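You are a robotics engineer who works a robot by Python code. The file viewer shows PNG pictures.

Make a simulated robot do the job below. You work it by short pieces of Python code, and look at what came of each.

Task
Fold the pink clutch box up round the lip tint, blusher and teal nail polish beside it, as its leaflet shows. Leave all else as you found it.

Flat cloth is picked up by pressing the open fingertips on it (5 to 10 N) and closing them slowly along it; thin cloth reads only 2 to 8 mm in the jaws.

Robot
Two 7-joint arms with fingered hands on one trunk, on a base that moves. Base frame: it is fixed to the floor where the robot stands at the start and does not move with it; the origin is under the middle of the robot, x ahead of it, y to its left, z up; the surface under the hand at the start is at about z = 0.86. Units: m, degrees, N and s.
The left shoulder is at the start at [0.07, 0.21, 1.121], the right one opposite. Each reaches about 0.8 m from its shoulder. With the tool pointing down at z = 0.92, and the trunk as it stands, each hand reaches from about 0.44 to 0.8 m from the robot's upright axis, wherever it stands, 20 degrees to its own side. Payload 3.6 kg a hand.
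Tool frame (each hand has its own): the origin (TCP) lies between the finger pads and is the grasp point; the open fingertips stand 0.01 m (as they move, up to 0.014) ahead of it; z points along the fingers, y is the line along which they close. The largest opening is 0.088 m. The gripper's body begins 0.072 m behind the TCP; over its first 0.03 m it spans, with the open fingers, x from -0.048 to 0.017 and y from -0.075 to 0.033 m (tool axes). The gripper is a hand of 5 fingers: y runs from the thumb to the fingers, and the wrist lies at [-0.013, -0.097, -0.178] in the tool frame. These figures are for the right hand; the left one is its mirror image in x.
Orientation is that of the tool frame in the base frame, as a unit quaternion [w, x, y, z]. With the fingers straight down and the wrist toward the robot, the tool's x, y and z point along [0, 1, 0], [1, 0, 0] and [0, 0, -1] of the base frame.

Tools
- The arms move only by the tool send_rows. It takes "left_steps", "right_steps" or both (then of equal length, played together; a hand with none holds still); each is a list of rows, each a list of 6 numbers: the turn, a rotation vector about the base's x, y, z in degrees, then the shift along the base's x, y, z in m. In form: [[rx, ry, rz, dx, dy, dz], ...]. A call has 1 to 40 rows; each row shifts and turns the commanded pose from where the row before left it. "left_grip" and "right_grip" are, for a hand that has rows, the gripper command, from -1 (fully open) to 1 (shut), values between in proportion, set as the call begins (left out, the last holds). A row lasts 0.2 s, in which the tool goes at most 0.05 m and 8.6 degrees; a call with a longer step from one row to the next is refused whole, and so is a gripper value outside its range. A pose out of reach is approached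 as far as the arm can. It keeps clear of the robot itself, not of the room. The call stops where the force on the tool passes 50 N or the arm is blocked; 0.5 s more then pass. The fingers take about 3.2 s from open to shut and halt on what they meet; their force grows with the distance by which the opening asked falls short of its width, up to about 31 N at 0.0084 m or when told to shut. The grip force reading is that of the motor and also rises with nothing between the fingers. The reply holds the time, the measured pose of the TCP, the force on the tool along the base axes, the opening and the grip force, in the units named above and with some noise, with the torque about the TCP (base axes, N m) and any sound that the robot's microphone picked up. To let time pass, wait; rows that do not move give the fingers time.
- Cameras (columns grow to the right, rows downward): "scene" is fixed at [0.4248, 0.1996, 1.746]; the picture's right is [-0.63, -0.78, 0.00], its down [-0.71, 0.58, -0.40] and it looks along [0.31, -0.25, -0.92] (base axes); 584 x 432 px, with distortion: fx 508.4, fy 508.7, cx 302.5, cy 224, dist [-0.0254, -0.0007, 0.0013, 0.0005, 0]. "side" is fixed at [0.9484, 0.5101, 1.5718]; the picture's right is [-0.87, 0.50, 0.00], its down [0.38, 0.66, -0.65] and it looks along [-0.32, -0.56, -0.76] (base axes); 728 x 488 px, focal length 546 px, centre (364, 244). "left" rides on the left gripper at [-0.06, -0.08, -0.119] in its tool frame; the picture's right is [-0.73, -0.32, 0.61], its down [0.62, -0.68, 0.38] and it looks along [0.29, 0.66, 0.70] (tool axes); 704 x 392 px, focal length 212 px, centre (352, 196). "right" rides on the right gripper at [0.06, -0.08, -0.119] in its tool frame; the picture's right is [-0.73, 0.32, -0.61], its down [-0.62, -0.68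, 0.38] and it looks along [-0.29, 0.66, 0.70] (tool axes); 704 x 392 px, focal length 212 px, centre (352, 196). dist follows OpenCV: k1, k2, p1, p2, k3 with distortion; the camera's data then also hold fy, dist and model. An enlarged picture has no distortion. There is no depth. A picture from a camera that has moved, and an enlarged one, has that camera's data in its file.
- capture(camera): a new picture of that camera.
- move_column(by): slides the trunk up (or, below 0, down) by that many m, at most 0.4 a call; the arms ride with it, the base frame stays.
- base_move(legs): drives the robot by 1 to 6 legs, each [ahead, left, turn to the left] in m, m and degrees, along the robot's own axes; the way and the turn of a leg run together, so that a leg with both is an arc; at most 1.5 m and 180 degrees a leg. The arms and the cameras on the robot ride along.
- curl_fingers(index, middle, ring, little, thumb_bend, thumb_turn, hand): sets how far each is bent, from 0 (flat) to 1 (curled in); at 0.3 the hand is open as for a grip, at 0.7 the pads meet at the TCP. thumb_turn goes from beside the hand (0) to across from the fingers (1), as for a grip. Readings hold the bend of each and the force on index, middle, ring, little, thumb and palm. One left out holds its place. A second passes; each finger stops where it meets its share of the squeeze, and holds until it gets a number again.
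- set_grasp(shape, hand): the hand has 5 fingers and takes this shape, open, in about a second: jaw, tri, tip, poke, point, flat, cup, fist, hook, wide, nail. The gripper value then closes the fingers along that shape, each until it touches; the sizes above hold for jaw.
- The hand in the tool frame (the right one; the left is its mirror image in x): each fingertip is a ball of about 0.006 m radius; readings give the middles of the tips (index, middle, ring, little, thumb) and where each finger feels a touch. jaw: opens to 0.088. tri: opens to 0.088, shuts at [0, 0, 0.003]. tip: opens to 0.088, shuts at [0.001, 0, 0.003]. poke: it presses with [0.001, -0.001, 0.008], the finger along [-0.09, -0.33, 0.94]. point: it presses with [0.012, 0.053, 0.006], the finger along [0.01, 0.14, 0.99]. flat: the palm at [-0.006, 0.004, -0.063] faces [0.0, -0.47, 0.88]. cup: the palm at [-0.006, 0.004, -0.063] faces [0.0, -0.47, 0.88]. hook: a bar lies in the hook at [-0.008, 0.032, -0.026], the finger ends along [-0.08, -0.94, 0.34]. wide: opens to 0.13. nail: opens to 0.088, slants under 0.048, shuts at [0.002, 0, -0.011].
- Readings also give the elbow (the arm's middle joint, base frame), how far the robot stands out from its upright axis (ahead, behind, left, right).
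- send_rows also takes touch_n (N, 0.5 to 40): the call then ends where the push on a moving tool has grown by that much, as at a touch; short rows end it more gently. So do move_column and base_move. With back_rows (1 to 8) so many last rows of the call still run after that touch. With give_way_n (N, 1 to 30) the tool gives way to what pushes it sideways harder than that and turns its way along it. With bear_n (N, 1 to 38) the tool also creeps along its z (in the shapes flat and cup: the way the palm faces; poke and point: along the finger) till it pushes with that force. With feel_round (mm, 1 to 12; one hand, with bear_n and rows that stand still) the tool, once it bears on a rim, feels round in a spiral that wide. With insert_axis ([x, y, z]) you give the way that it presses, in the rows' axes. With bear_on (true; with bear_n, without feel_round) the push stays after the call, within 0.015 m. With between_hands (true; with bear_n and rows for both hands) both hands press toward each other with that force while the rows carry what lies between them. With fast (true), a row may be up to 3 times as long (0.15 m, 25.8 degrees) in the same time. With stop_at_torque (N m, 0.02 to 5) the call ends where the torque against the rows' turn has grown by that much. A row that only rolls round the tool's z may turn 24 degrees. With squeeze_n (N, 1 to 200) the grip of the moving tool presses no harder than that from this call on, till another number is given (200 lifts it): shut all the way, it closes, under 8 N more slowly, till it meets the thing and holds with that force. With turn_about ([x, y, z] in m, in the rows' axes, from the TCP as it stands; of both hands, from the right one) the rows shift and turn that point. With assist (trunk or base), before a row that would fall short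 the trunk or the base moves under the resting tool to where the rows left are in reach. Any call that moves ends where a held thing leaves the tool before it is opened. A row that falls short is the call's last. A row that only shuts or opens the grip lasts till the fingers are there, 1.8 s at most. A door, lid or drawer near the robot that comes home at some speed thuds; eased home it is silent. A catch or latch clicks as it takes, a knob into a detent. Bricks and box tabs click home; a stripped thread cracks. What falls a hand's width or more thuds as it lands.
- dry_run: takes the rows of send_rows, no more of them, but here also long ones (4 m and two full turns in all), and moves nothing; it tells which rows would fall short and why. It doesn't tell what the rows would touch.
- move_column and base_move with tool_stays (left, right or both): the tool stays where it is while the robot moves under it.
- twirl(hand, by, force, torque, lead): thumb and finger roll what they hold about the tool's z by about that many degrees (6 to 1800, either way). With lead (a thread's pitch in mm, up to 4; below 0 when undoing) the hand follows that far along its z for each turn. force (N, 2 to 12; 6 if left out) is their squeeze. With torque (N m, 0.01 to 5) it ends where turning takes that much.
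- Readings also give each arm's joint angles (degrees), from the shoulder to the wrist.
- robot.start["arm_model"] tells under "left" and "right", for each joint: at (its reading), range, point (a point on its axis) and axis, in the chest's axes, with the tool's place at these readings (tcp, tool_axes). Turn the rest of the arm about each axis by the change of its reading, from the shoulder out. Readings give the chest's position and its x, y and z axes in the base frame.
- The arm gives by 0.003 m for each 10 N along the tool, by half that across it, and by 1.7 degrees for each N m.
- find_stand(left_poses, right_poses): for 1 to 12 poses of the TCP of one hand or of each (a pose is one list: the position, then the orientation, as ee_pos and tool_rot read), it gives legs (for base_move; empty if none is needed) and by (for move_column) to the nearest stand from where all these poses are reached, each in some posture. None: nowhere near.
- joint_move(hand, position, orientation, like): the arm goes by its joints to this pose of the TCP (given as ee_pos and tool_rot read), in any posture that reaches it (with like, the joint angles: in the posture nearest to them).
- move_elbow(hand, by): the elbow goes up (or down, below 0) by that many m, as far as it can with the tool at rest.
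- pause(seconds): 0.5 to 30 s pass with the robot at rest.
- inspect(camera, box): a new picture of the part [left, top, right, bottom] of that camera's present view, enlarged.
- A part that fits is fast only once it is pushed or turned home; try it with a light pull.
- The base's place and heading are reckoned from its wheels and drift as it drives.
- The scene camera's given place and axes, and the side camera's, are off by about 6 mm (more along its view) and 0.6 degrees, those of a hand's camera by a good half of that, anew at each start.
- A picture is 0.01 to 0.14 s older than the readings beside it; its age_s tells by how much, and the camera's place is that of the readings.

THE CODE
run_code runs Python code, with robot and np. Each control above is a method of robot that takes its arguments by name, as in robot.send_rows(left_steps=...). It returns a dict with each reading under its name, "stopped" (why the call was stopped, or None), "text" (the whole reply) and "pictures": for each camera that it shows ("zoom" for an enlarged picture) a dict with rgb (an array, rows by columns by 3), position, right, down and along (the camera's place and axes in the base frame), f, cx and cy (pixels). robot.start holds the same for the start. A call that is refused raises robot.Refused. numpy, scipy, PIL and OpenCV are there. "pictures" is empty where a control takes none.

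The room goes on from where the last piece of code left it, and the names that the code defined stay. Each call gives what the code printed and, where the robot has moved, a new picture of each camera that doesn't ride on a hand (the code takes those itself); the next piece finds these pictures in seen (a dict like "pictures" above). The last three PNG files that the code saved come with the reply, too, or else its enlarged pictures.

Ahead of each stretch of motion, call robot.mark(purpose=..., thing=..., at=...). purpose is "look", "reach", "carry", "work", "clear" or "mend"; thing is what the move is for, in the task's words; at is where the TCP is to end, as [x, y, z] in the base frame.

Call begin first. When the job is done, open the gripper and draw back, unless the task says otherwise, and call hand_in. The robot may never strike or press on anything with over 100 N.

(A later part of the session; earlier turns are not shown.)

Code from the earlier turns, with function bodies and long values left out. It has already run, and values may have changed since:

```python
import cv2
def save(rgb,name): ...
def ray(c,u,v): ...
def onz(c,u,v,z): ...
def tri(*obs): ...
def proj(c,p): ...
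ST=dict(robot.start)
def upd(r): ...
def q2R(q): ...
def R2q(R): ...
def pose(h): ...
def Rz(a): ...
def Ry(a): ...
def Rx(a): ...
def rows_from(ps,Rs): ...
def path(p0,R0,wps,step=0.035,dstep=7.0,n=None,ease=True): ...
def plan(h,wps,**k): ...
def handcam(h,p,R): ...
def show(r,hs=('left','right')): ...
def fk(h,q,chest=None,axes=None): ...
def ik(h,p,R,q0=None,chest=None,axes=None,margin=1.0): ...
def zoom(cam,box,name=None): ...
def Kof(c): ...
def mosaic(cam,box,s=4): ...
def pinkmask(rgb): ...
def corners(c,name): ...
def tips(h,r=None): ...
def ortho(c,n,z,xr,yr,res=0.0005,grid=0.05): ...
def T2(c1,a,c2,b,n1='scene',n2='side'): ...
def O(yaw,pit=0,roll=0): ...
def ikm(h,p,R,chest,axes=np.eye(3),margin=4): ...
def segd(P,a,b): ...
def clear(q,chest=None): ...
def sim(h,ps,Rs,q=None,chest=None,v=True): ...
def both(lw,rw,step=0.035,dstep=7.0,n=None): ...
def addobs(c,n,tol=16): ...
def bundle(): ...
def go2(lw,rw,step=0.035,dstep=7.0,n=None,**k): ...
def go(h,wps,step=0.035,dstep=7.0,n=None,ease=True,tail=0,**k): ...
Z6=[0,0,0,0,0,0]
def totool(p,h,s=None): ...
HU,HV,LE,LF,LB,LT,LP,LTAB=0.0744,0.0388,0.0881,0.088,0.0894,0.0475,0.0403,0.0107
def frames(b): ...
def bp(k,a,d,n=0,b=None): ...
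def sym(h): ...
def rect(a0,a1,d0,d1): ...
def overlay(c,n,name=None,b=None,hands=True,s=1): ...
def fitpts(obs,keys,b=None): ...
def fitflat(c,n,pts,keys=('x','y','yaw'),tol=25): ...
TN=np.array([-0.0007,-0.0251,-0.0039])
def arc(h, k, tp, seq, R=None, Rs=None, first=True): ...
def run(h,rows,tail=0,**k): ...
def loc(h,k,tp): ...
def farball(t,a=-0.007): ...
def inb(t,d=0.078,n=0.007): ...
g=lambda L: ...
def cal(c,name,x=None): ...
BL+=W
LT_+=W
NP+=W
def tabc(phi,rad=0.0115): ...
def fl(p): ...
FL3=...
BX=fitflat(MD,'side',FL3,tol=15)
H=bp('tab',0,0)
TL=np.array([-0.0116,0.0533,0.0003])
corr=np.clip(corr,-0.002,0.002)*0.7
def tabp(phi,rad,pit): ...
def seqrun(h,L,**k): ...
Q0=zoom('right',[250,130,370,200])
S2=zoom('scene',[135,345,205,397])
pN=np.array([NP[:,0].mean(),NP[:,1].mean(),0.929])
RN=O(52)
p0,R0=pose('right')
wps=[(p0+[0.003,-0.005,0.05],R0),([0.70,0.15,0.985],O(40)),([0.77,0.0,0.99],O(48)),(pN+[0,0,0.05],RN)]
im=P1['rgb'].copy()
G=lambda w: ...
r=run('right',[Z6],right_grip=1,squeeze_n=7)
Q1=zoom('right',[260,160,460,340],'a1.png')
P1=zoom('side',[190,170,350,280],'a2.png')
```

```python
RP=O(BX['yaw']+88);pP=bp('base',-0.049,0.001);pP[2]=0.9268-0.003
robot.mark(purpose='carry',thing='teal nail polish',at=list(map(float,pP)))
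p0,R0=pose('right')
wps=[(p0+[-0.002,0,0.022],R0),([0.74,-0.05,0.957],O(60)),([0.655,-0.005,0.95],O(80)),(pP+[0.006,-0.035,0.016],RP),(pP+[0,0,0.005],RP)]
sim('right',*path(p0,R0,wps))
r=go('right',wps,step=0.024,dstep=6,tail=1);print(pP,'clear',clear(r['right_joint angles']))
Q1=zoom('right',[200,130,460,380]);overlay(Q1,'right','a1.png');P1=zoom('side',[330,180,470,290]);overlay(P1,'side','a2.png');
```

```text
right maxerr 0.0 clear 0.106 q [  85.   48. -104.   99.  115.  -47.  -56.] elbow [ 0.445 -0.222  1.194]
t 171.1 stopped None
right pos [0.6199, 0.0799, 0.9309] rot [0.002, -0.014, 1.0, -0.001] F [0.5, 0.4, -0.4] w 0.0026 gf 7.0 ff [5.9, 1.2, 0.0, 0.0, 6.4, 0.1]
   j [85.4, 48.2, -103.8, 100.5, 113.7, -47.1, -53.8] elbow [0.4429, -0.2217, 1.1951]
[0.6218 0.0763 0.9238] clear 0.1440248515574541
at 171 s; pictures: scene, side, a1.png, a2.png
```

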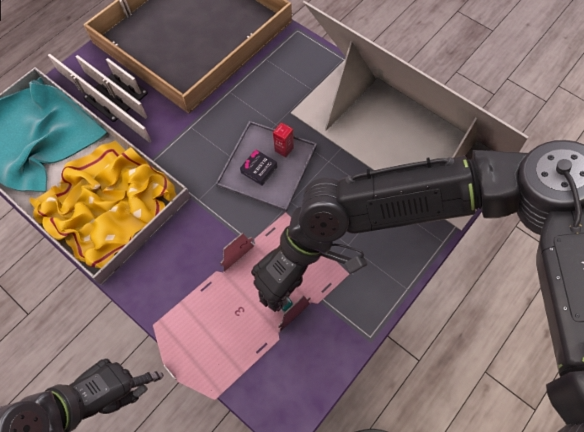

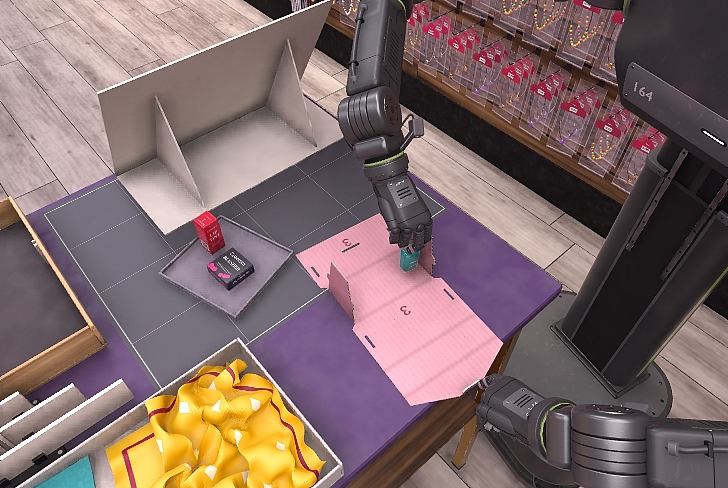

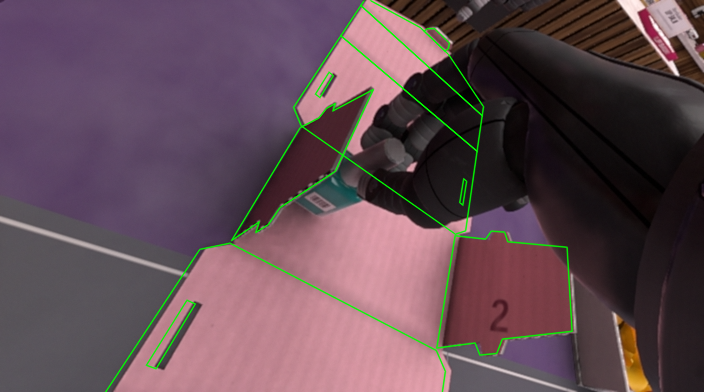

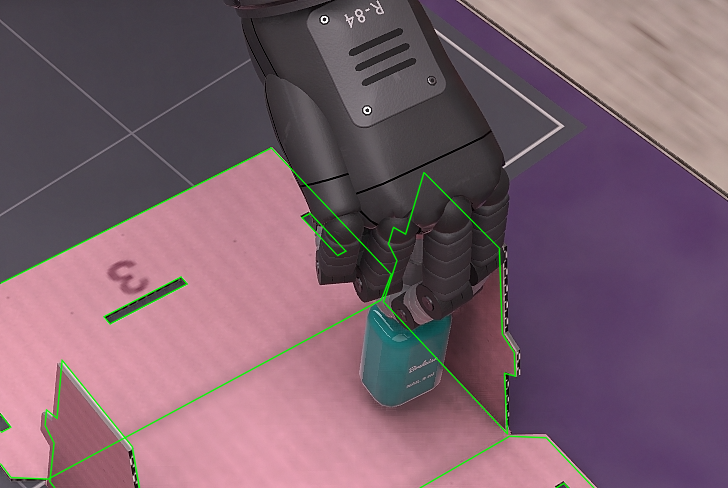

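```python
r=run('right',[[0,0,0,0.0012,-0.002,-0.004],[0,0,0,0,0,-0.002],[0,0,0,0,0,-0.001],[0,0,0,0,0,-0.001],[0,0,0,0,0,-0.001]],touch_n=2.0)
P1=zoom('side',[370,210,460,290]);overlay(P1,'side','a1.png');Q1=zoom('right',[290,190,400,290],'a2.png');print(r['right_fingertips'])
```

```text
t 172.7 stopped stopped in row 5 (right hand): the force on the tool changed by as much as was asked; the commanded pose now lies on the row's line, as far along as the tool got
right pos [0.6213, 0.0778, 0.9237] rot [0.002, -0.014, 1.0, -0.001] F [-0.4, -0.6, -0.2] w 0.0035 gf 7.1 ff [6.6, 0.6, 0.0, 0.1, 6.7, 0.0]
   j [84.5, 48.0, -104.2, 99.5, 114.0, -46.5, -55.3] elbow [0.4449, -0.2197, 1.195]
   touch [[0.0064, 0.0059, 0.0039], [-0.0022, 0.0017, 0.0028], None, None, [0.001, -0.006, 0.0034]] meanF R None L None
[[0.0081, 0.0097, 0.004], [-0.0066, 0.0029, 0.0023], [-0.0212, -0.0034, -0.0551], [-0.0307, -0.004, -0.0589], [0.0001, -0.0096, 0.0016]]
at 173 s; pictures: scene, side, a1.png, a2.png
```

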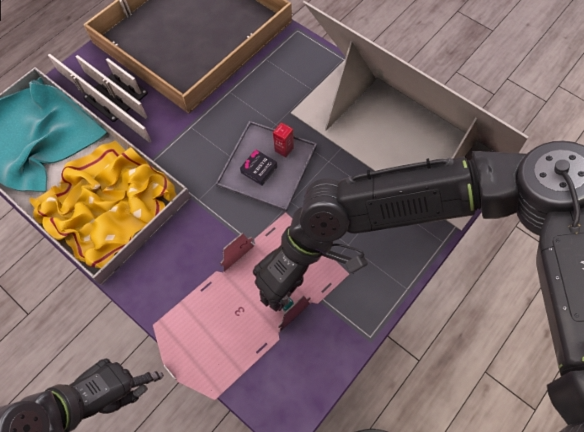

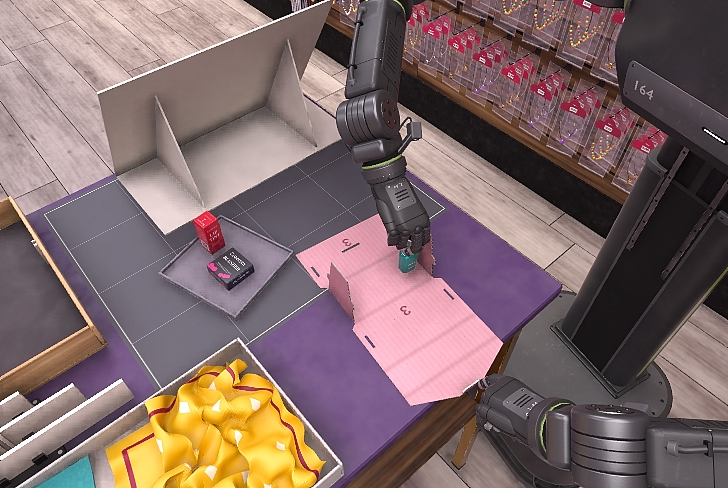

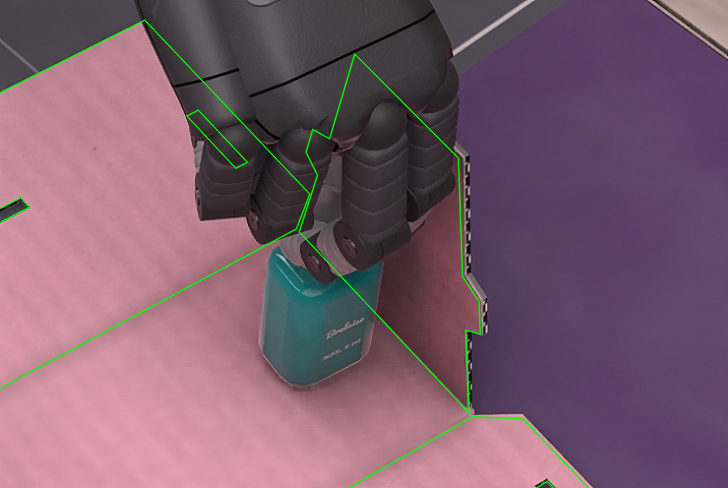

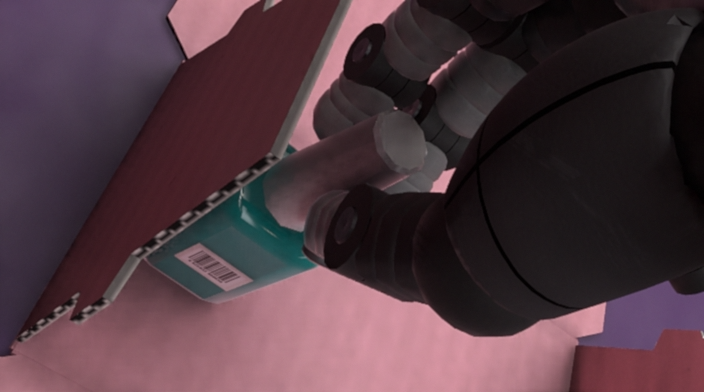

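```python
robot.mark(purpose='clear',thing='teal nail polish',at=[0.625,0.077,0.965])
r=run('right',[Z6],right_grip=G(0.048))
pT=LT_.mean(0);pT[2]=0.918;RT=O(17)
robot.mark(purpose='reach',thing='lip tint',at=list(map(float,pT)))
p0,R0=pose('right')
wps=[(p0+[0.002,0,0.032],R0),([0.665,0.04,0.98],O(75)),([0.80,-0.07,0.98],O(35)),(pT+[0,0,0.036],RT),(pT,RT)]
sim('right',*path(p0,R0,wps))
r=go('right',wps,step=0.03,tail=2);print(pT,'clear',clear(r['right_joint angles']),r['right_fingertips'])
Q1=zoom('right',[260,160,460,340],'a1.png');P1=zoom('side',[150,160,290,270],'a2.png');P2=zoom('side',[320,200,460,320]);overlay(P2,'side','a3.png');
```

```text
t 174.7 stopped None
right pos [0.6211, 0.0778, 0.9238] rot [0.002, -0.014, 1.0, -0.001] F [0.2, -0.4, -0.1] w 0.048 gf 0.0 ff [0.0, 0.1, 0.0, 0.0, 0.0, 0.1]
   j [84.5, 48.0, -104.2, 99.5, 113.9, -46.5, -55.3] elbow [0.4449, -0.2197, 1.195]
   touch None meanF R [0.09, 0.03, -0.04] L [-0.1, 0.14, 0.13]
right maxerr 0.0 clear 0.097 q [ 78.  21. -98.  14. 121. -44. -36.] elbow [ 0.509 -0.098  1.159]
t 179.1 stopped None
right pos [0.8788, -0.1289, 0.9163] rot [0.001, 0.593, 0.805, -0.002] F [-0.5, 0.0, 0.7] w 0.0481 gf 0.0 ff [0.0, 0.0, 0.0, 0.1, 0.1, 0.0]
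   j [77.9, 21.0, -94.2, 12.6, 117.7, -45.0, -37.2] elbow [0.5086, -0.0995, 1.16]
[ 0.8751 -0.1272  0.918 ] clear 0.1008173911119984 [[0.0066, 0.0297, 0.003], [-0.0069, 0.0295, 0.0036], [-0.0207, -0.0066, -0.0469], [-0.0299, -0.0069, -0.0519], [0.0004, -0.0305, 0.0026]]
at 179 s; pictures: scene, side, a1.png, a2.png, a3.png
```

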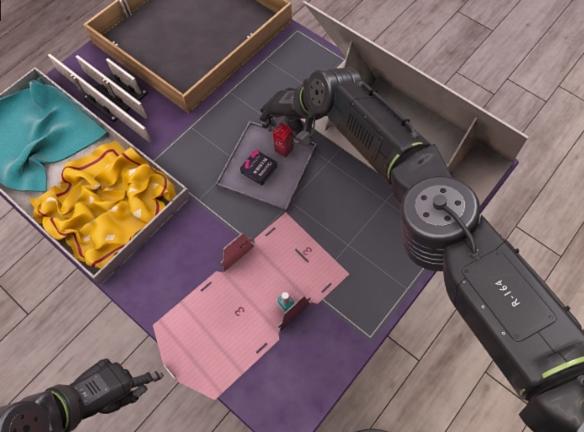

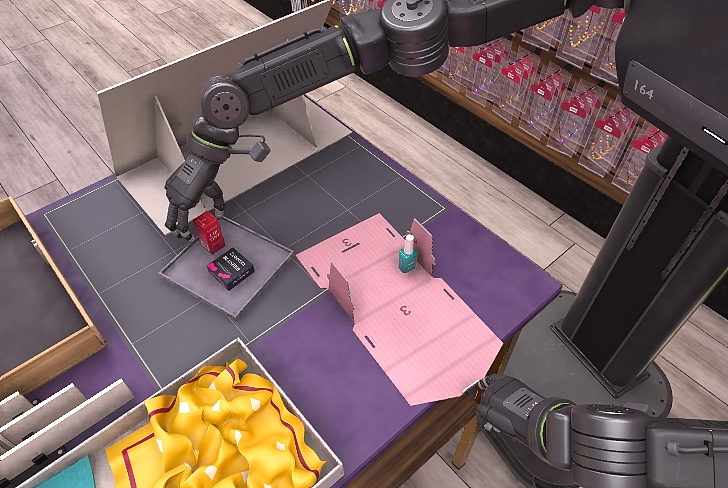

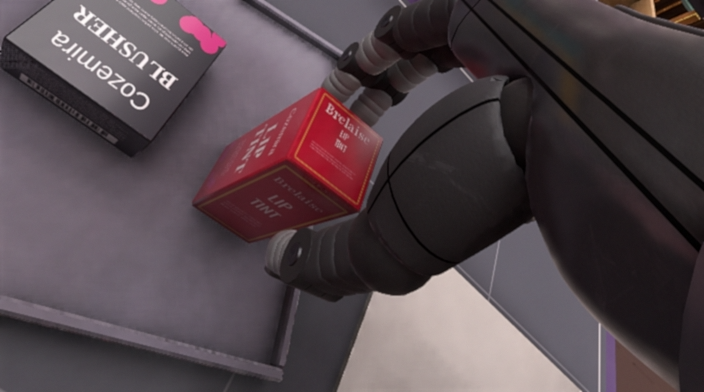

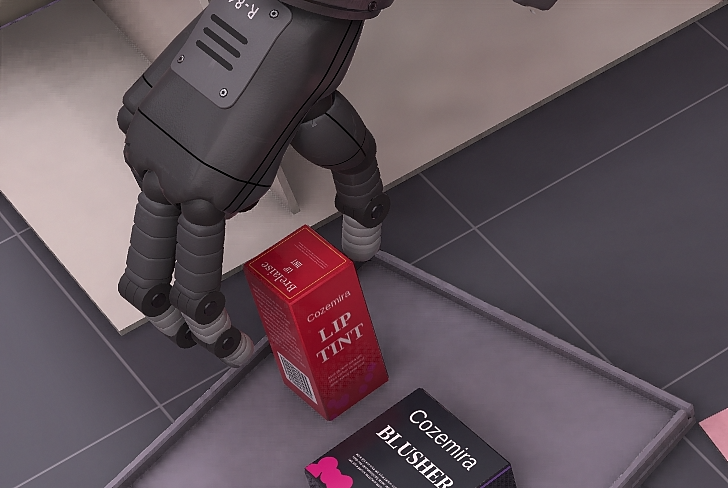

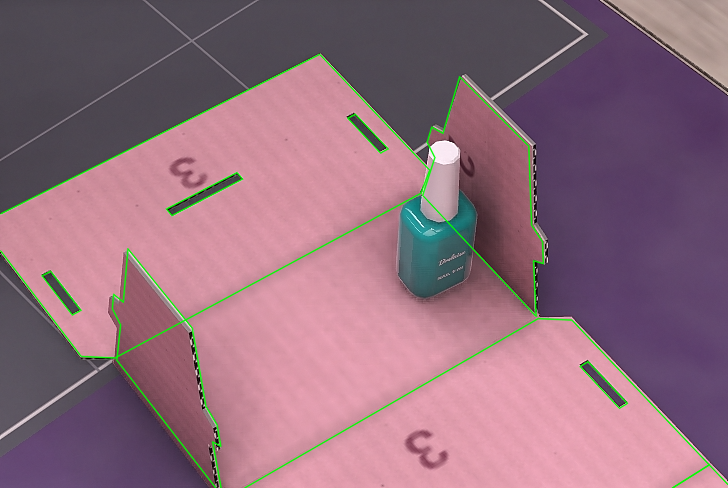

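```python
C=np.array([onz(cal(Q1,'right'),*uv,0.930) for uv in [(322,87),(382,140),(360,209),(287,157)]]);print(C.mean(0),totool(C.mean(0),'right'),np.linalg.norm(np.roll(C,1,0)-C,axis=1))
def uvb(p):
    o,u,v,w=frames(BX)['base'];return np.array([(p-o)@u,(p-o)@v,(p-o)@w])
print('polish',uvb(onz(cal(P2,'side'),444,152,0.9372)))
d=np.clip((C.mean(0)+pT)/2-pose('right')[0],-0.005,0.005);d[2]=0;print(d)
r=run('right',[[0,0,0,*map(float,d)]]+[Z6]*6,right_grip=1,squeeze_n=7);print(r['right_fingertips'])
Q1=zoom('right',[260,160,460,340],'a1.png')
```

```text
[ 0.8754 -0.1244  0.93  ] [ 0.0053 -0.002  -0.0137] [0.028  0.0275 0.0262 0.028 ]
polish [-0.0527 -0.0021  0.0757]
[-0.0036  0.0031  0.    ]
t 181.3 stopped None
right pos [0.8745, -0.1259, 0.9171] rot [0.0, 0.593, 0.805, -0.002] F [-0.2, 0.5, 0.5] w 0.025 gf 7.7 ff [2.9, 3.2, 0.0, 0.0, 6.0, 0.0]
   j [79.8, 26.5, -101.0, 24.6, 118.2, -41.3, -29.7] elbow [0.5011, -0.1266, 1.1649]
   touch [[0.0074, 0.0125, 0.003], [-0.0074, 0.0131, 0.0033], None, None, [-0.0003, -0.0149, 0.0019]] meanF R [-0.06, 0.17, 0.02] L [-0.23, -0.1, 0.06]
[[0.0076, 0.0176, 0.0034], [-0.0074, 0.0164, 0.0034], [-0.0208, -0.0065, -0.052], [-0.0301, -0.0072, -0.0576], [0.0, -0.0196, 0.002]]
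at 181 s; pictures: scene, side, a1.png
```

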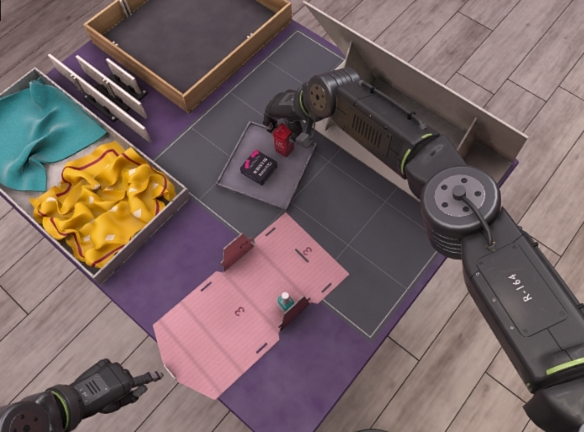

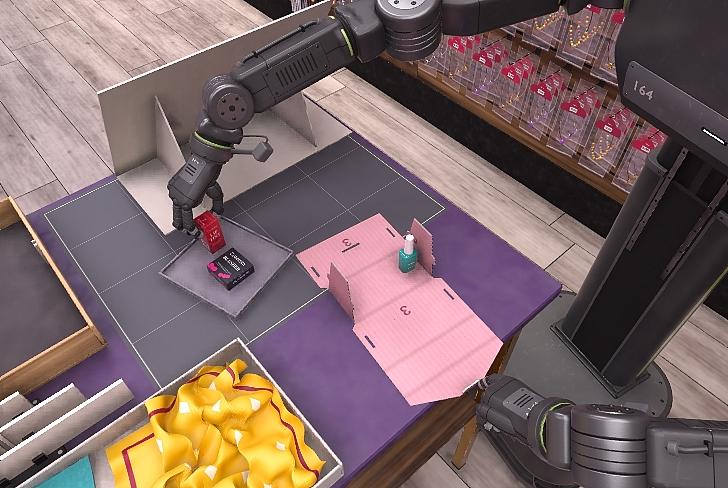

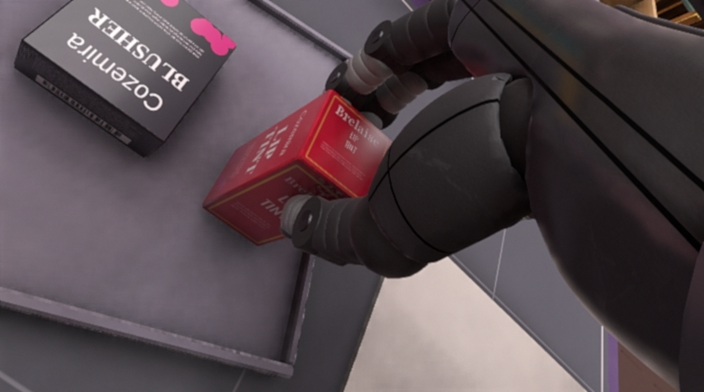

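```python
RP=O(BX['yaw']+90);pP=bp('base',-0.0165,0.0);pP[2]=0.9171-0.003
robot.mark(purpose='carry',thing='lip tint',at=list(map(float,pP)))
p0,R0=pose('right')
wps=[(p0+[-0.004,0,0.028],R0),([0.80,-0.09,0.955],O(38)),([0.69,-0.015,0.945],O(76)),(pP+[0.007,-0.035,0.016],O(91)),(pP+[0,0,0.004],RP)]
sim('right',*path(p0,R0,wps))
r=go('right',wps,step=0.026,dstep=6.3,tail=2);print(uvb(pose('right')[0]),'clear',clear(r['right_joint angles']))
d=bp('base',-0.019,0.002)-pose('right')[0];d=np.clip(d,-0.004,0.004)
r=run('right',[[0,0,0,float(d[0]),float(d[1]),-0.003],[0,0,0,0,0,-0.002]]+[[0,0,0,0,0,-0.001]]*4,touch_n=2.0);print(uvb(pose('right')[0]))
P1=zoom('side',[320,190,460,310]);overlay(P1,'side','a1.png');Q1=zoom('right',[260,170,430,310],'a2.png')
```

```text
right maxerr 0.0 clear 0.097 q [  81.   43. -100.   88.  118.  -52.  -64.] elbow [ 0.461 -0.201  1.18 ]
t 185.4 stopped None
right pos [0.6526, 0.0794, 0.9188] rot [-0.001, -0.033, 0.999, 0.005] F [0.3, 0.1, -0.4] w 0.0249 gf 6.8 ff [2.5, 3.4, 0.0, 0.0, 6.0, 0.0]
   j [81.0, 43.4, -99.9, 89.3, 117.7, -51.5, -63.1] elbow [0.4589, -0.2027, 1.1798]
[-0.0181  0.002   0.0573] clear 0.145928544933954
t 187.0 stopped stopped in row 6 (right hand): the force on the tool changed by as much as was asked; the commanded pose now lies on the row's line, as far along as the tool got
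right pos [0.653, 0.0792, 0.9128] rot [-0.001, -0.033, 0.999, 0.005] F [0.6, -0.7, 1.1] w 0.0253 gf 7.1 ff [2.9, 3.0, 0.0, 0.0, 6.0, 0.0]
   j [80.4, 43.3, -99.8, 89.1, 117.4, -51.2, -63.4] elbow [0.4559, -0.2019, 1.1806]
   touch [[0.0066, 0.0125, 0.0029], [-0.0071, 0.0129, 0.0024], None, None, [0.0005, -0.0155, 0.0021]] meanF R None L None
[-0.0177  0.0017  0.0513]
at 187 s; pictures: scene, side, a1.png, a2.png
```

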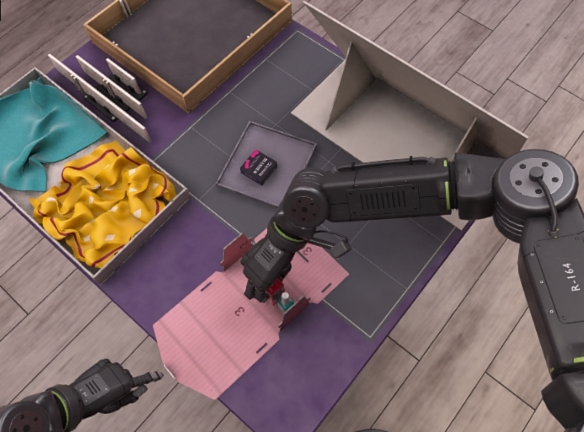

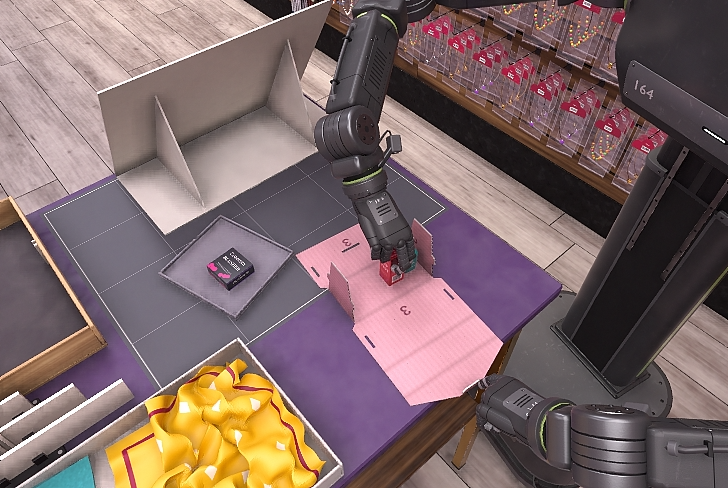

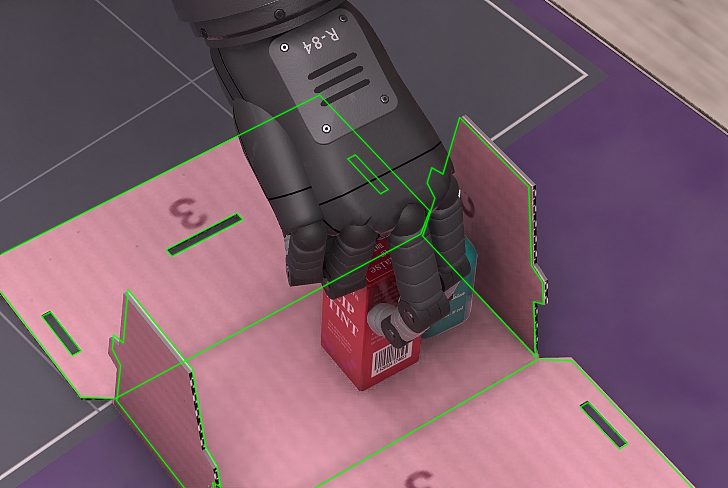

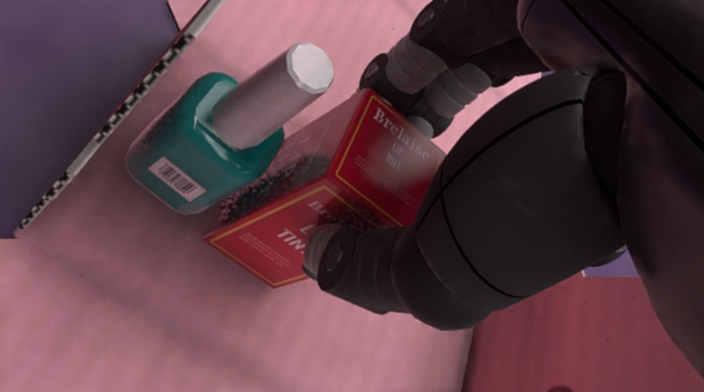

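```python
robot.mark(purpose='clear',thing='lip tint',at=[0.655,0.079,0.955])
r=run('right',[Z6],right_grip=G(0.045))
RT=O(16.7);pT=BL.mean(0)+RT.apply([0.008,0,0]);pT[2]=0.878
robot.mark(purpose='reach',thing='blusher',at=list(map(float,pT)))
p0,R0=pose('right');pA=pT+[-0.003,0.002,0.001]
wps=[(p0+[0.002,-0.002,0.040],R0),([0.685,0.035,0.98],O(76)),([0.79,-0.04,0.975],O(38)),(pA+[-0.003,0,0.04],RT),(pA,RT)]
sim('right',*path(p0,R0,wps))
r=go('right',wps,step=0.03,tail=2,right_grip=G(0.074));print(pT,'clear',clear(r['right_joint angles']),r['right_fingertips'])
Q1=zoom('right',[260,160,460,340],'a1.png');P1=zoom('side',[160,200,300,310],'a2.png');P2=zoom('side',[320,200,460,320]);overlay(P2,'side','a3.png');
```

```text
t 188.9 stopped None
right pos [0.653, 0.0793, 0.9127] rot [-0.001, -0.033, 0.999, 0.005] F [0.9, 0.4, 1.1] w 0.0445 gf 0.1 ff [0.1, 0.1, 0.0, 0.0, 0.0, 0.0]
   j [80.3, 43.3, -99.8, 89.1, 117.4, -51.1, -63.4] elbow [0.4559, -0.2019, 1.1806]
   touch None meanF R [-0.07, 0.2, 0.22] L [0.2, 0.03, -0.02]
right maxerr 0.0 clear 0.132 q [  79.   25. -107.   38.  107.  -32.   -9.] elbow [ 0.502 -0.117  1.158]
t 193.5 stopped None
right pos [0.8627, -0.0505, 0.8818] rot [-0.002, 0.596, 0.803, -0.003] F [0.0, -0.1, -0.4] w 0.0724 gf 0.1 ff [0.0, 0.0, 0.0, 0.0, 0.0, 0.0]
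   j [78.9, 26.9, -105.1, 41.3, 102.0, -32.7, -5.2] elbow [0.5014, -0.128, 1.1586]
[ 0.867  -0.0515  0.878 ] clear 0.16926219857113003 [[0.0081, 0.0432, 0.0029], [-0.0068, 0.0433, 0.0032], [-0.0208, -0.0058, -0.0469], [-0.0304, -0.0067, -0.0521], [0.0001, -0.0441, 0.0019]]
at 193 s; pictures: scene, side, a1.png, a2.png, a3.png
```

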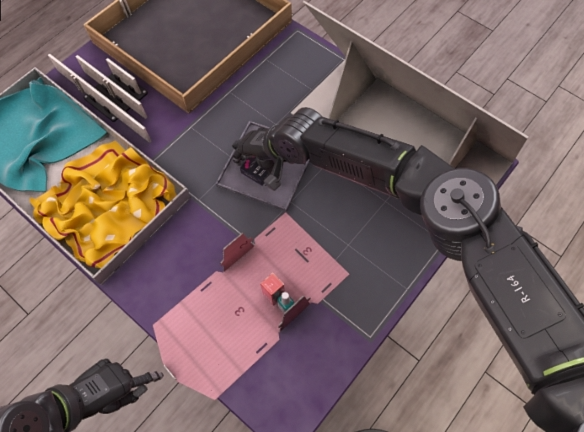

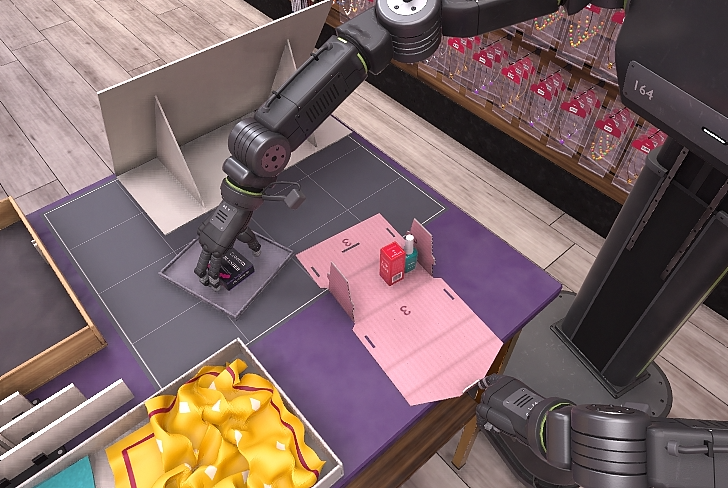

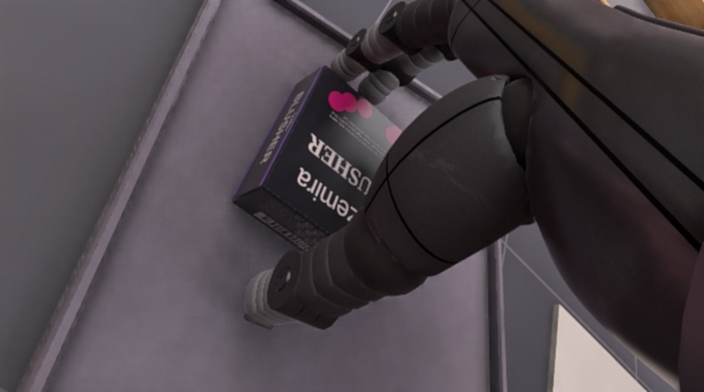

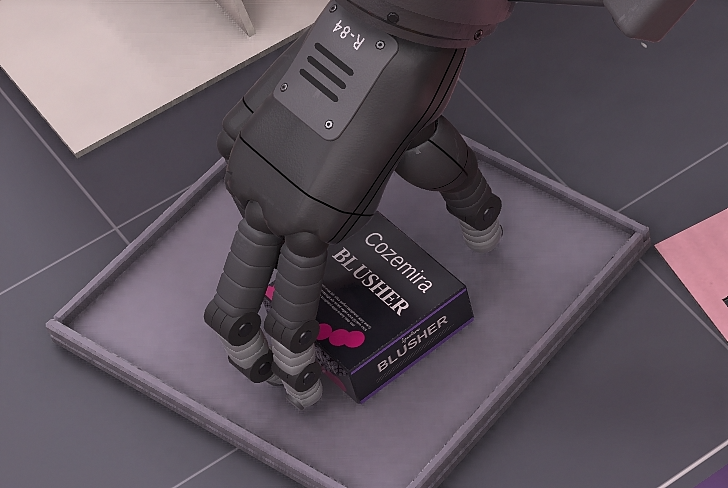

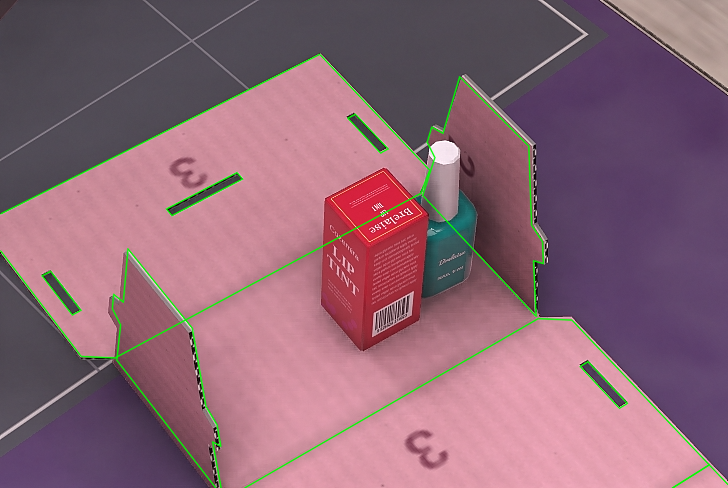

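```python
print('tint corners',[uvb(onz(cal(P2,'side'),*uv,0.9272)).round(4) for uv in [(324,198),(385,168),(428,211),(367,242)]])
d=pT-pose('right')[0]
r=run('right',[[0,0,0,*map(float,d)]]+[Z6]*6,right_grip=1,squeeze_n=8);print(r['right_fingertips'])
p0,R0=pose('right');zB=p0[2]
RP=O(BX['yaw']+90);pP=bp('base',0.021,0.0);pP[2]=zB-0.003
robot.mark(purpose='carry',thing='blusher',at=list(map(float,pP)))
pE=bp('base',0.021,-0.062);pE[2]=zB+0.022
if r['right_width']>0.045:
    wps=[(p0+[-0.004,0,0.028],R0),([0.78,-0.055,0.92],O(48)),(pE+[0.012,-0.035,0.008],O(86)),(pE,RP)]
    sim('right',*path(p0,R0,wps))
    r=go('right',wps[:2],step=0.026,dstep=6.3,tail=0)
```

```text
tint corners [array([-0.0074, -0.0156,  0.0657]), array([-0.0351, -0.0147,  0.0657]), array([-0.036 ,  0.0113,  0.0657]), array([-0.0084,  0.0105,  0.0657])]
t 195.4 stopped None
right pos [0.8675, -0.0513, 0.8761] rot [-0.002, 0.596, 0.803, -0.003] F [0.6, 0.6, 0.3] w 0.0465 gf 8.2 ff [4.3, 3.8, 0.0, 0.0, 7.8, 0.1]
   j [77.4, 24.8, -103.0, 36.4, 104.0, -33.5, -9.4] elbow [0.5016, -0.1176, 1.1549]
   touch [[0.0085, 0.0249, 0.0052], [-0.0068, 0.0254, 0.0029], None, None, [0.0004, -0.0271, 0.0021]] meanF R [0.18, 0.08, -0.01] L [-0.25, 0.18, 0.01]
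[[0.0079, 0.0274, 0.0042], [-0.007, 0.029, 0.0026], [-0.0212, -0.0056, -0.0507], [-0.0301, -0.0057, -0.0568], [-0.0001, -0.0318, 0.0019]]
right maxerr 0.0 clear 0.105 q [ 74.  42. -91.  71. 120. -63. -78.] elbow [ 0.458 -0.194  1.154]
t 197.8 stopped None
right pos [0.7805, -0.0581, 0.9222] rot [-0.001, 0.358, 0.934, 0.0] F [0.1, -0.1, -0.4] w 0.0464 gf 7.5 ff [4.4, 3.5, 0.0, 0.0, 7.9, 0.0]
   j [81.2, 45.7, -98.8, 67.0, 113.7, -42.1, -39.5] elbow [0.4508, -0.2157, 1.1807]
at 198 s; pictures: scene, side
```

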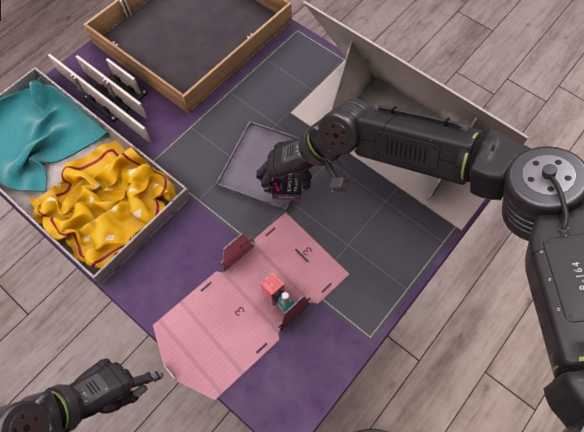

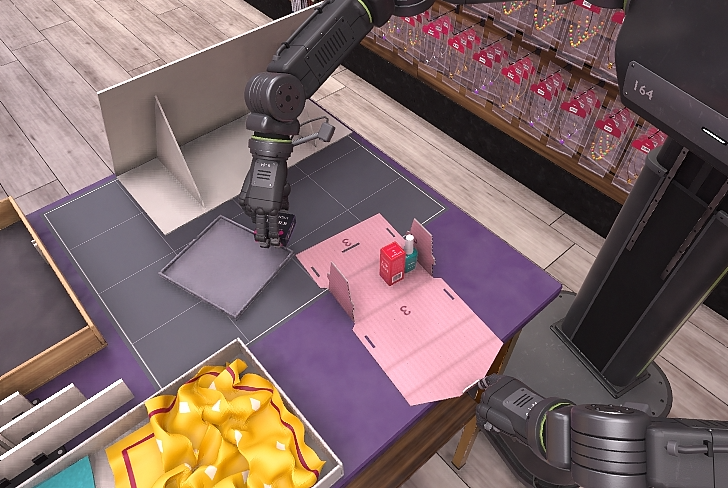

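```python
pE=bp('base',0.019,-0.052);pE[2]=zB+0.018
r=go('right',[(pE+[0.016,-0.04,0.012],O(84)),(pE,RP)],step=0.026,dstep=6.3,tail=2);print(uvb(pose('right')[0]),'clear',clear(r['right_joint angles']))
Q1=zoom('right',[230,130,470,340]);overlay(Q1,'right','a1.png');P2=zoom('side',[280,170,450,320]);overlay(P2,'side','a2.png');S2=zoom('scene',[200,190,350,320],'a3.png')
```

```text
t 201.0 stopped None
right pos [0.6933, 0.0318, 0.8904] rot [0.0, -0.032, 0.999, 0.001] F [-0.5, -0.1, -0.7] w 0.0459 gf 8.1 ff [4.4, 3.6, 0.0, 0.0, 7.8, 0.0]
   j [73.9, 41.1, -92.3, 73.4, 119.2, -59.5, -75.6] elbow [0.4571, -0.1945, 1.1536]
[ 0.0193 -0.0483  0.0289] clear 0.14194571728789127
at 201 s; pictures: scene, side, a1.png, a2.png, a3.png
```

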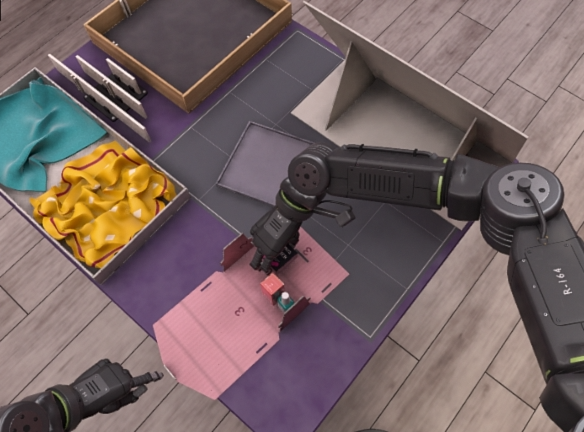

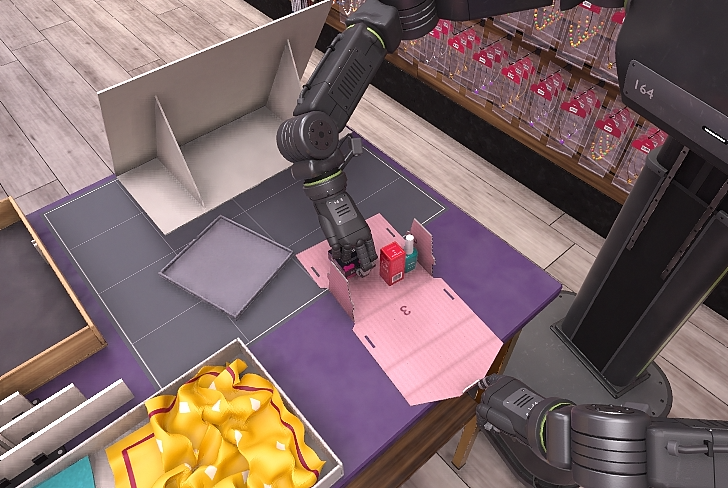

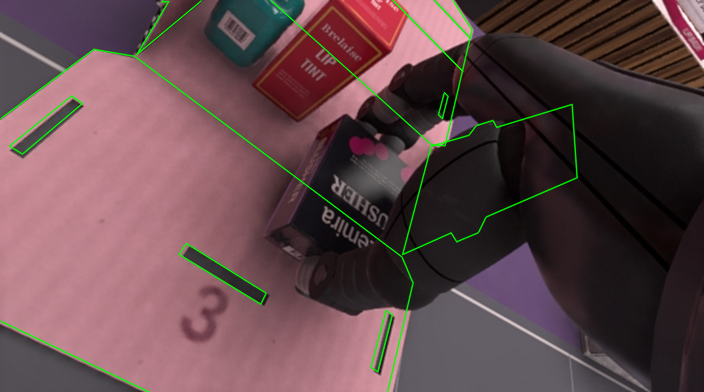

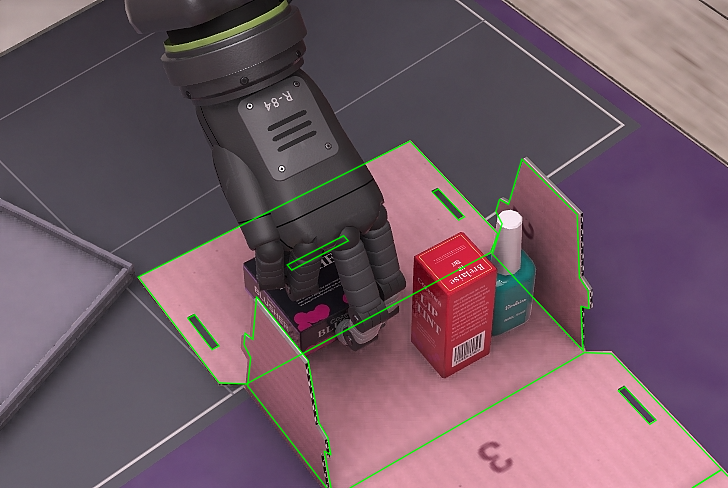

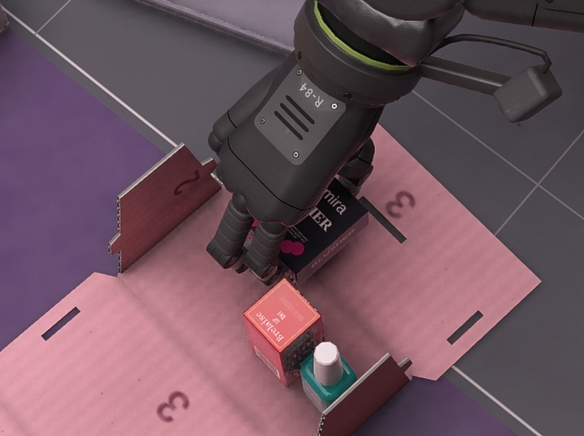

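```python
p0,R0=pose('right')
a=onz(cal(Q1,'right'),346,115,p0[2]+0.007);b=onz(cal(S2,'scene'),370,206,p0[2]+0.007);c=onz(cal(P2,'side'),301,331,p0[2]+0.007)
print(uvb(a),uvb(b),uvb(c))
pP=bp('base',0.0185,0.0005);pP[2]=zB-0.003
r=go('right',[(pP+[0,-0.012,0.011],RP),(pP+[0,0,0.004],RP)],n=4,tail=1);print(uvb(pose('right')[0]))
d=bp('base',0.0185,0.001)-pose('right')[0];d=np.clip(d,-0.003,0.003)
r=run('right',[[0,0,0,float(d[0]),float(d[1]),-0.002]]+[[0,0,0,0,0,-0.001]]*5,touch_n=2.0);print(uvb(pose('right')[0]))
Q1=zoom('right',[230,160,470,340]);overlay(Q1,'right','a1.png');P2=zoom('side',[300,200,450,330]);overlay(P2,'side','a2.png');S2=zoom('scene',[200,210,330,320]);overlay(S2,'scene','a3.png');
```

```text
[ 0.0013 -0.0238  0.0359] [-0.     -0.0804  0.0359] [ 0.0486 -0.0274  0.0359]
t 202.2 stopped None
right pos [0.6883, 0.0767, 0.8772] rot [0.0, -0.032, 0.999, 0.0] F [0.0, 0.4, -0.8] w 0.0459 gf 7.9 ff [4.5, 3.7, 0.0, 0.1, 7.8, 0.0]
   j [74.0, 36.5, -95.1, 74.3, 117.9, -54.7, -71.2] elbow [0.4693, -0.1717, 1.1495]
[ 0.0174 -0.0032  0.0157]
t 204.1 stopped stopped in row 6 (right hand): the force on the tool changed by as much as was asked; the commanded pose now lies on the row's line, as far along as the tool got
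right pos [0.6899, 0.0838, 0.8729] rot [0.0, -0.032, 0.999, 0.0] F [-0.4, -0.2, 0.8] w 0.0459 gf 8.5 ff [4.4, 3.5, 0.0, 0.1, 8.3, 0.1]
   j [73.5, 35.4, -94.9, 73.5, 117.5, -54.4, -71.0] elbow [0.4739, -0.1683, 1.1454]
   touch [[0.0074, 0.0234, 0.003], [-0.0078, 0.0244, 0.003], None, None, [-0.0002, -0.0274, 0.0015]] meanF R None L None
[0.0194 0.0038 0.0114]
at 204 s; pictures: scene, side, a1.png, a2.png, a3.png
```

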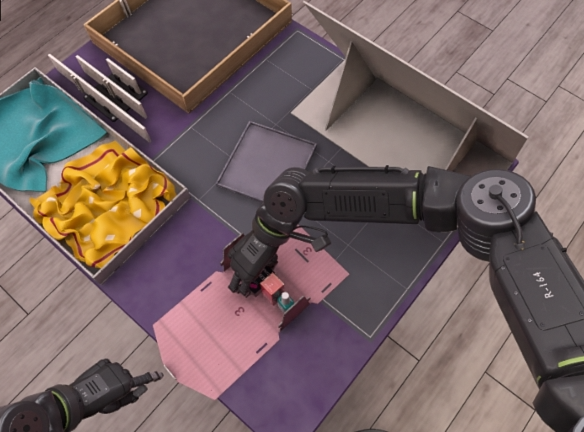

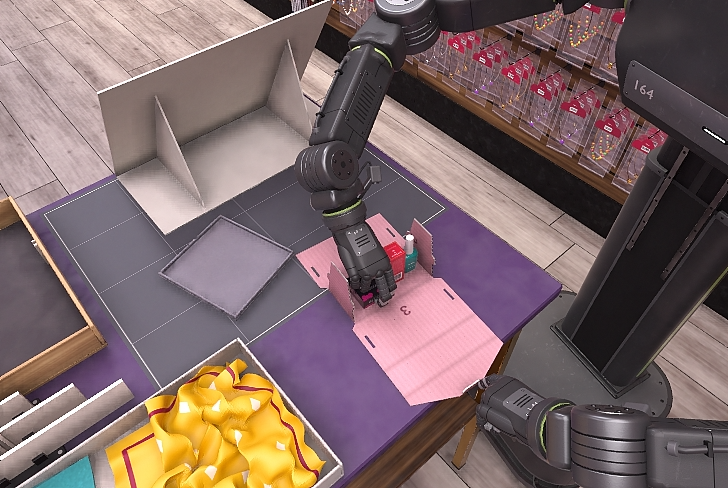

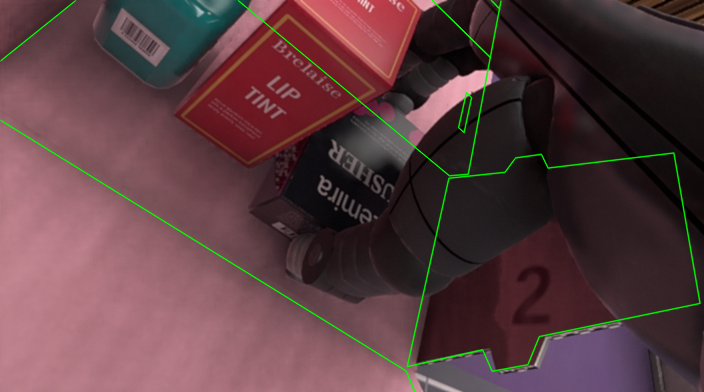

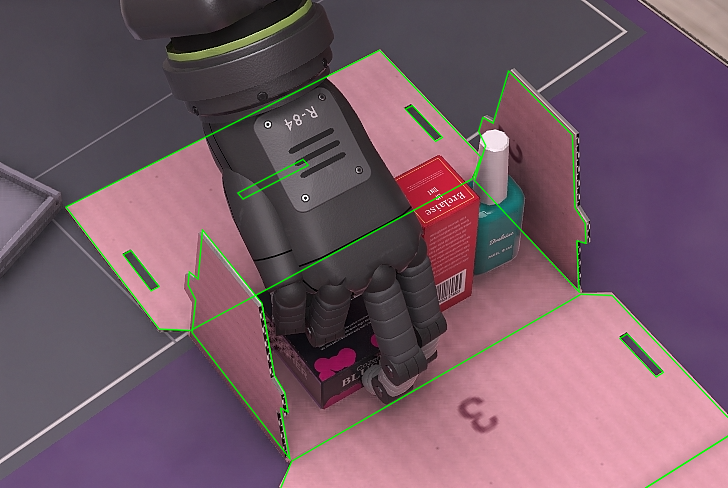

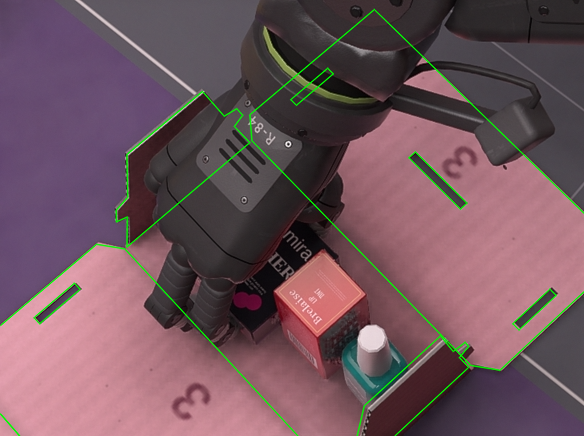

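```python
robot.mark(purpose='clear',thing='blusher',at=list(map(float,bp('base',0.016,-0.105,0.03))))
r=run('right',[Z6],right_grip=G(0.066))
p0,R0=pose('right');RF=O(BX['yaw']+80,-3);pF=bp('front',0.014,LF+0.004)-RF.apply(TN)
RH=O(-86,2);pH=bp('back',0.014,0.05,0.011)-RH.apply(TL)
rw=[(p0+[0,0,0.024],R0),(bp('base',0.019,-0.06,0.04),R0),(pF+[0,0,0.03],RF)]
sim('right',*path(p0,R0,rw+[(pF,RF)]))
robot.mark(purpose='reach',thing='front panel of the pink clutch box',at=list(map(float,pF)))
r=go2([(pH+[0,0.03,0.02],RH),(pH,RH)],rw,step=0.024)
print('clear',clear(r['right_joint angles']))
r=upd(robot.set_grasp(shape='nail',hand='right'))
r=upd(robot.send_rows(left_steps=[Z6]*4,bear_n=9,bear_on=True));show(r)
MD=mosaic('side',[270,190,515,412],4);overlay(MD,'side','a1.png');fitflat(MD,'side',FL3,tol=10)
Q1=zoom('right',[150,100,470,380]);overlay(Q1,'right','a2.png');
```

```text
t 205.8 stopped None
right pos [0.6891, 0.083, 0.8721] rot [0.0, -0.037, 0.999, 0.0] F [-0.4, 0.1, -0.4] w 0.0667 gf 0.1 ff [0.0, 0.0, 0.0, 0.0, 0.0, 0.1]
   j [73.4, 35.3, -94.8, 73.1, 117.6, -54.8, -71.6] elbow [0.4772, -0.1667, 1.1448]
   touch None meanF R [0.05, -0.06, 0.44] L [-0.07, -0.16, 0.14]
right maxerr 0.0 clear 0.106 q [ 69.  46. -91.  68. 125. -56. -81.] elbow [ 0.437 -0.214  1.137]
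t 209.0 stopped None
left pos [0.6864, 0.2218, 0.8743] rot [-0.017, 0.999, 0.033, -0.002] F [-0.6, -0.5, 0.1] w 0.0002 gf 0.0 ff [0.0, 0.1, 0.0, 0.1, 0.0, 0.1]
   j [64.1, 26.2, -79.2, 76.3, 92.1, -56.5, -45.4] elbow [0.4809, 0.5143, 1.1036]
right pos [0.694, -0.0265, 0.8906] rot [0.001, 0.056, 0.998, 0.026] F [-0.1, 0.0, -0.2] w 0.0667 gf 0.0 ff [0.0, 0.1, 0.1, 0.0, 0.0, 0.0]
   j [71.6, 49.2, -90.1, 74.0, 122.5, -56.7, -75.8] elbow [0.4279, -0.2298, 1.1532]
clear 0.09969348897410533
t 211.4 stopped None
left pos [0.6858, 0.2213, 0.8661] rot [-0.01, 0.999, 0.033, 0.0] F [0.6, 4.5, 11.1] w 0.0807 gf 0.0 ff [10.9, 0.0, 0.1, 0.0, 0.1, 0.0]
   j [62.9, 25.7, -78.9, 75.2, 92.2, -55.5, -46.9] elbow [0.4794, 0.5126, 1.0963]
right pos [0.6938, -0.0262, 0.8897] rot [0.001, 0.056, 0.998, 0.026] F [-0.2, 0.8, 0.6] w 0.0833 gf 0.1 ff [0.1, 0.1, 0.0, 0.0, 0.1, 0.0]
   j [71.5, 49.0, -90.0, 73.6, 122.6, -56.8, -76.0] elbow [0.4295, -0.2255, 1.1525]
{'x': 0.6706, 'y': 0.0785, 'yaw': 4.0445} res [-1.3 -1.9  0.3 -0.4 -0.7 -1.5  1.3  3.4  0.4  0.2]
at 211 s; pictures: scene, side, a1.png, a2.png
```

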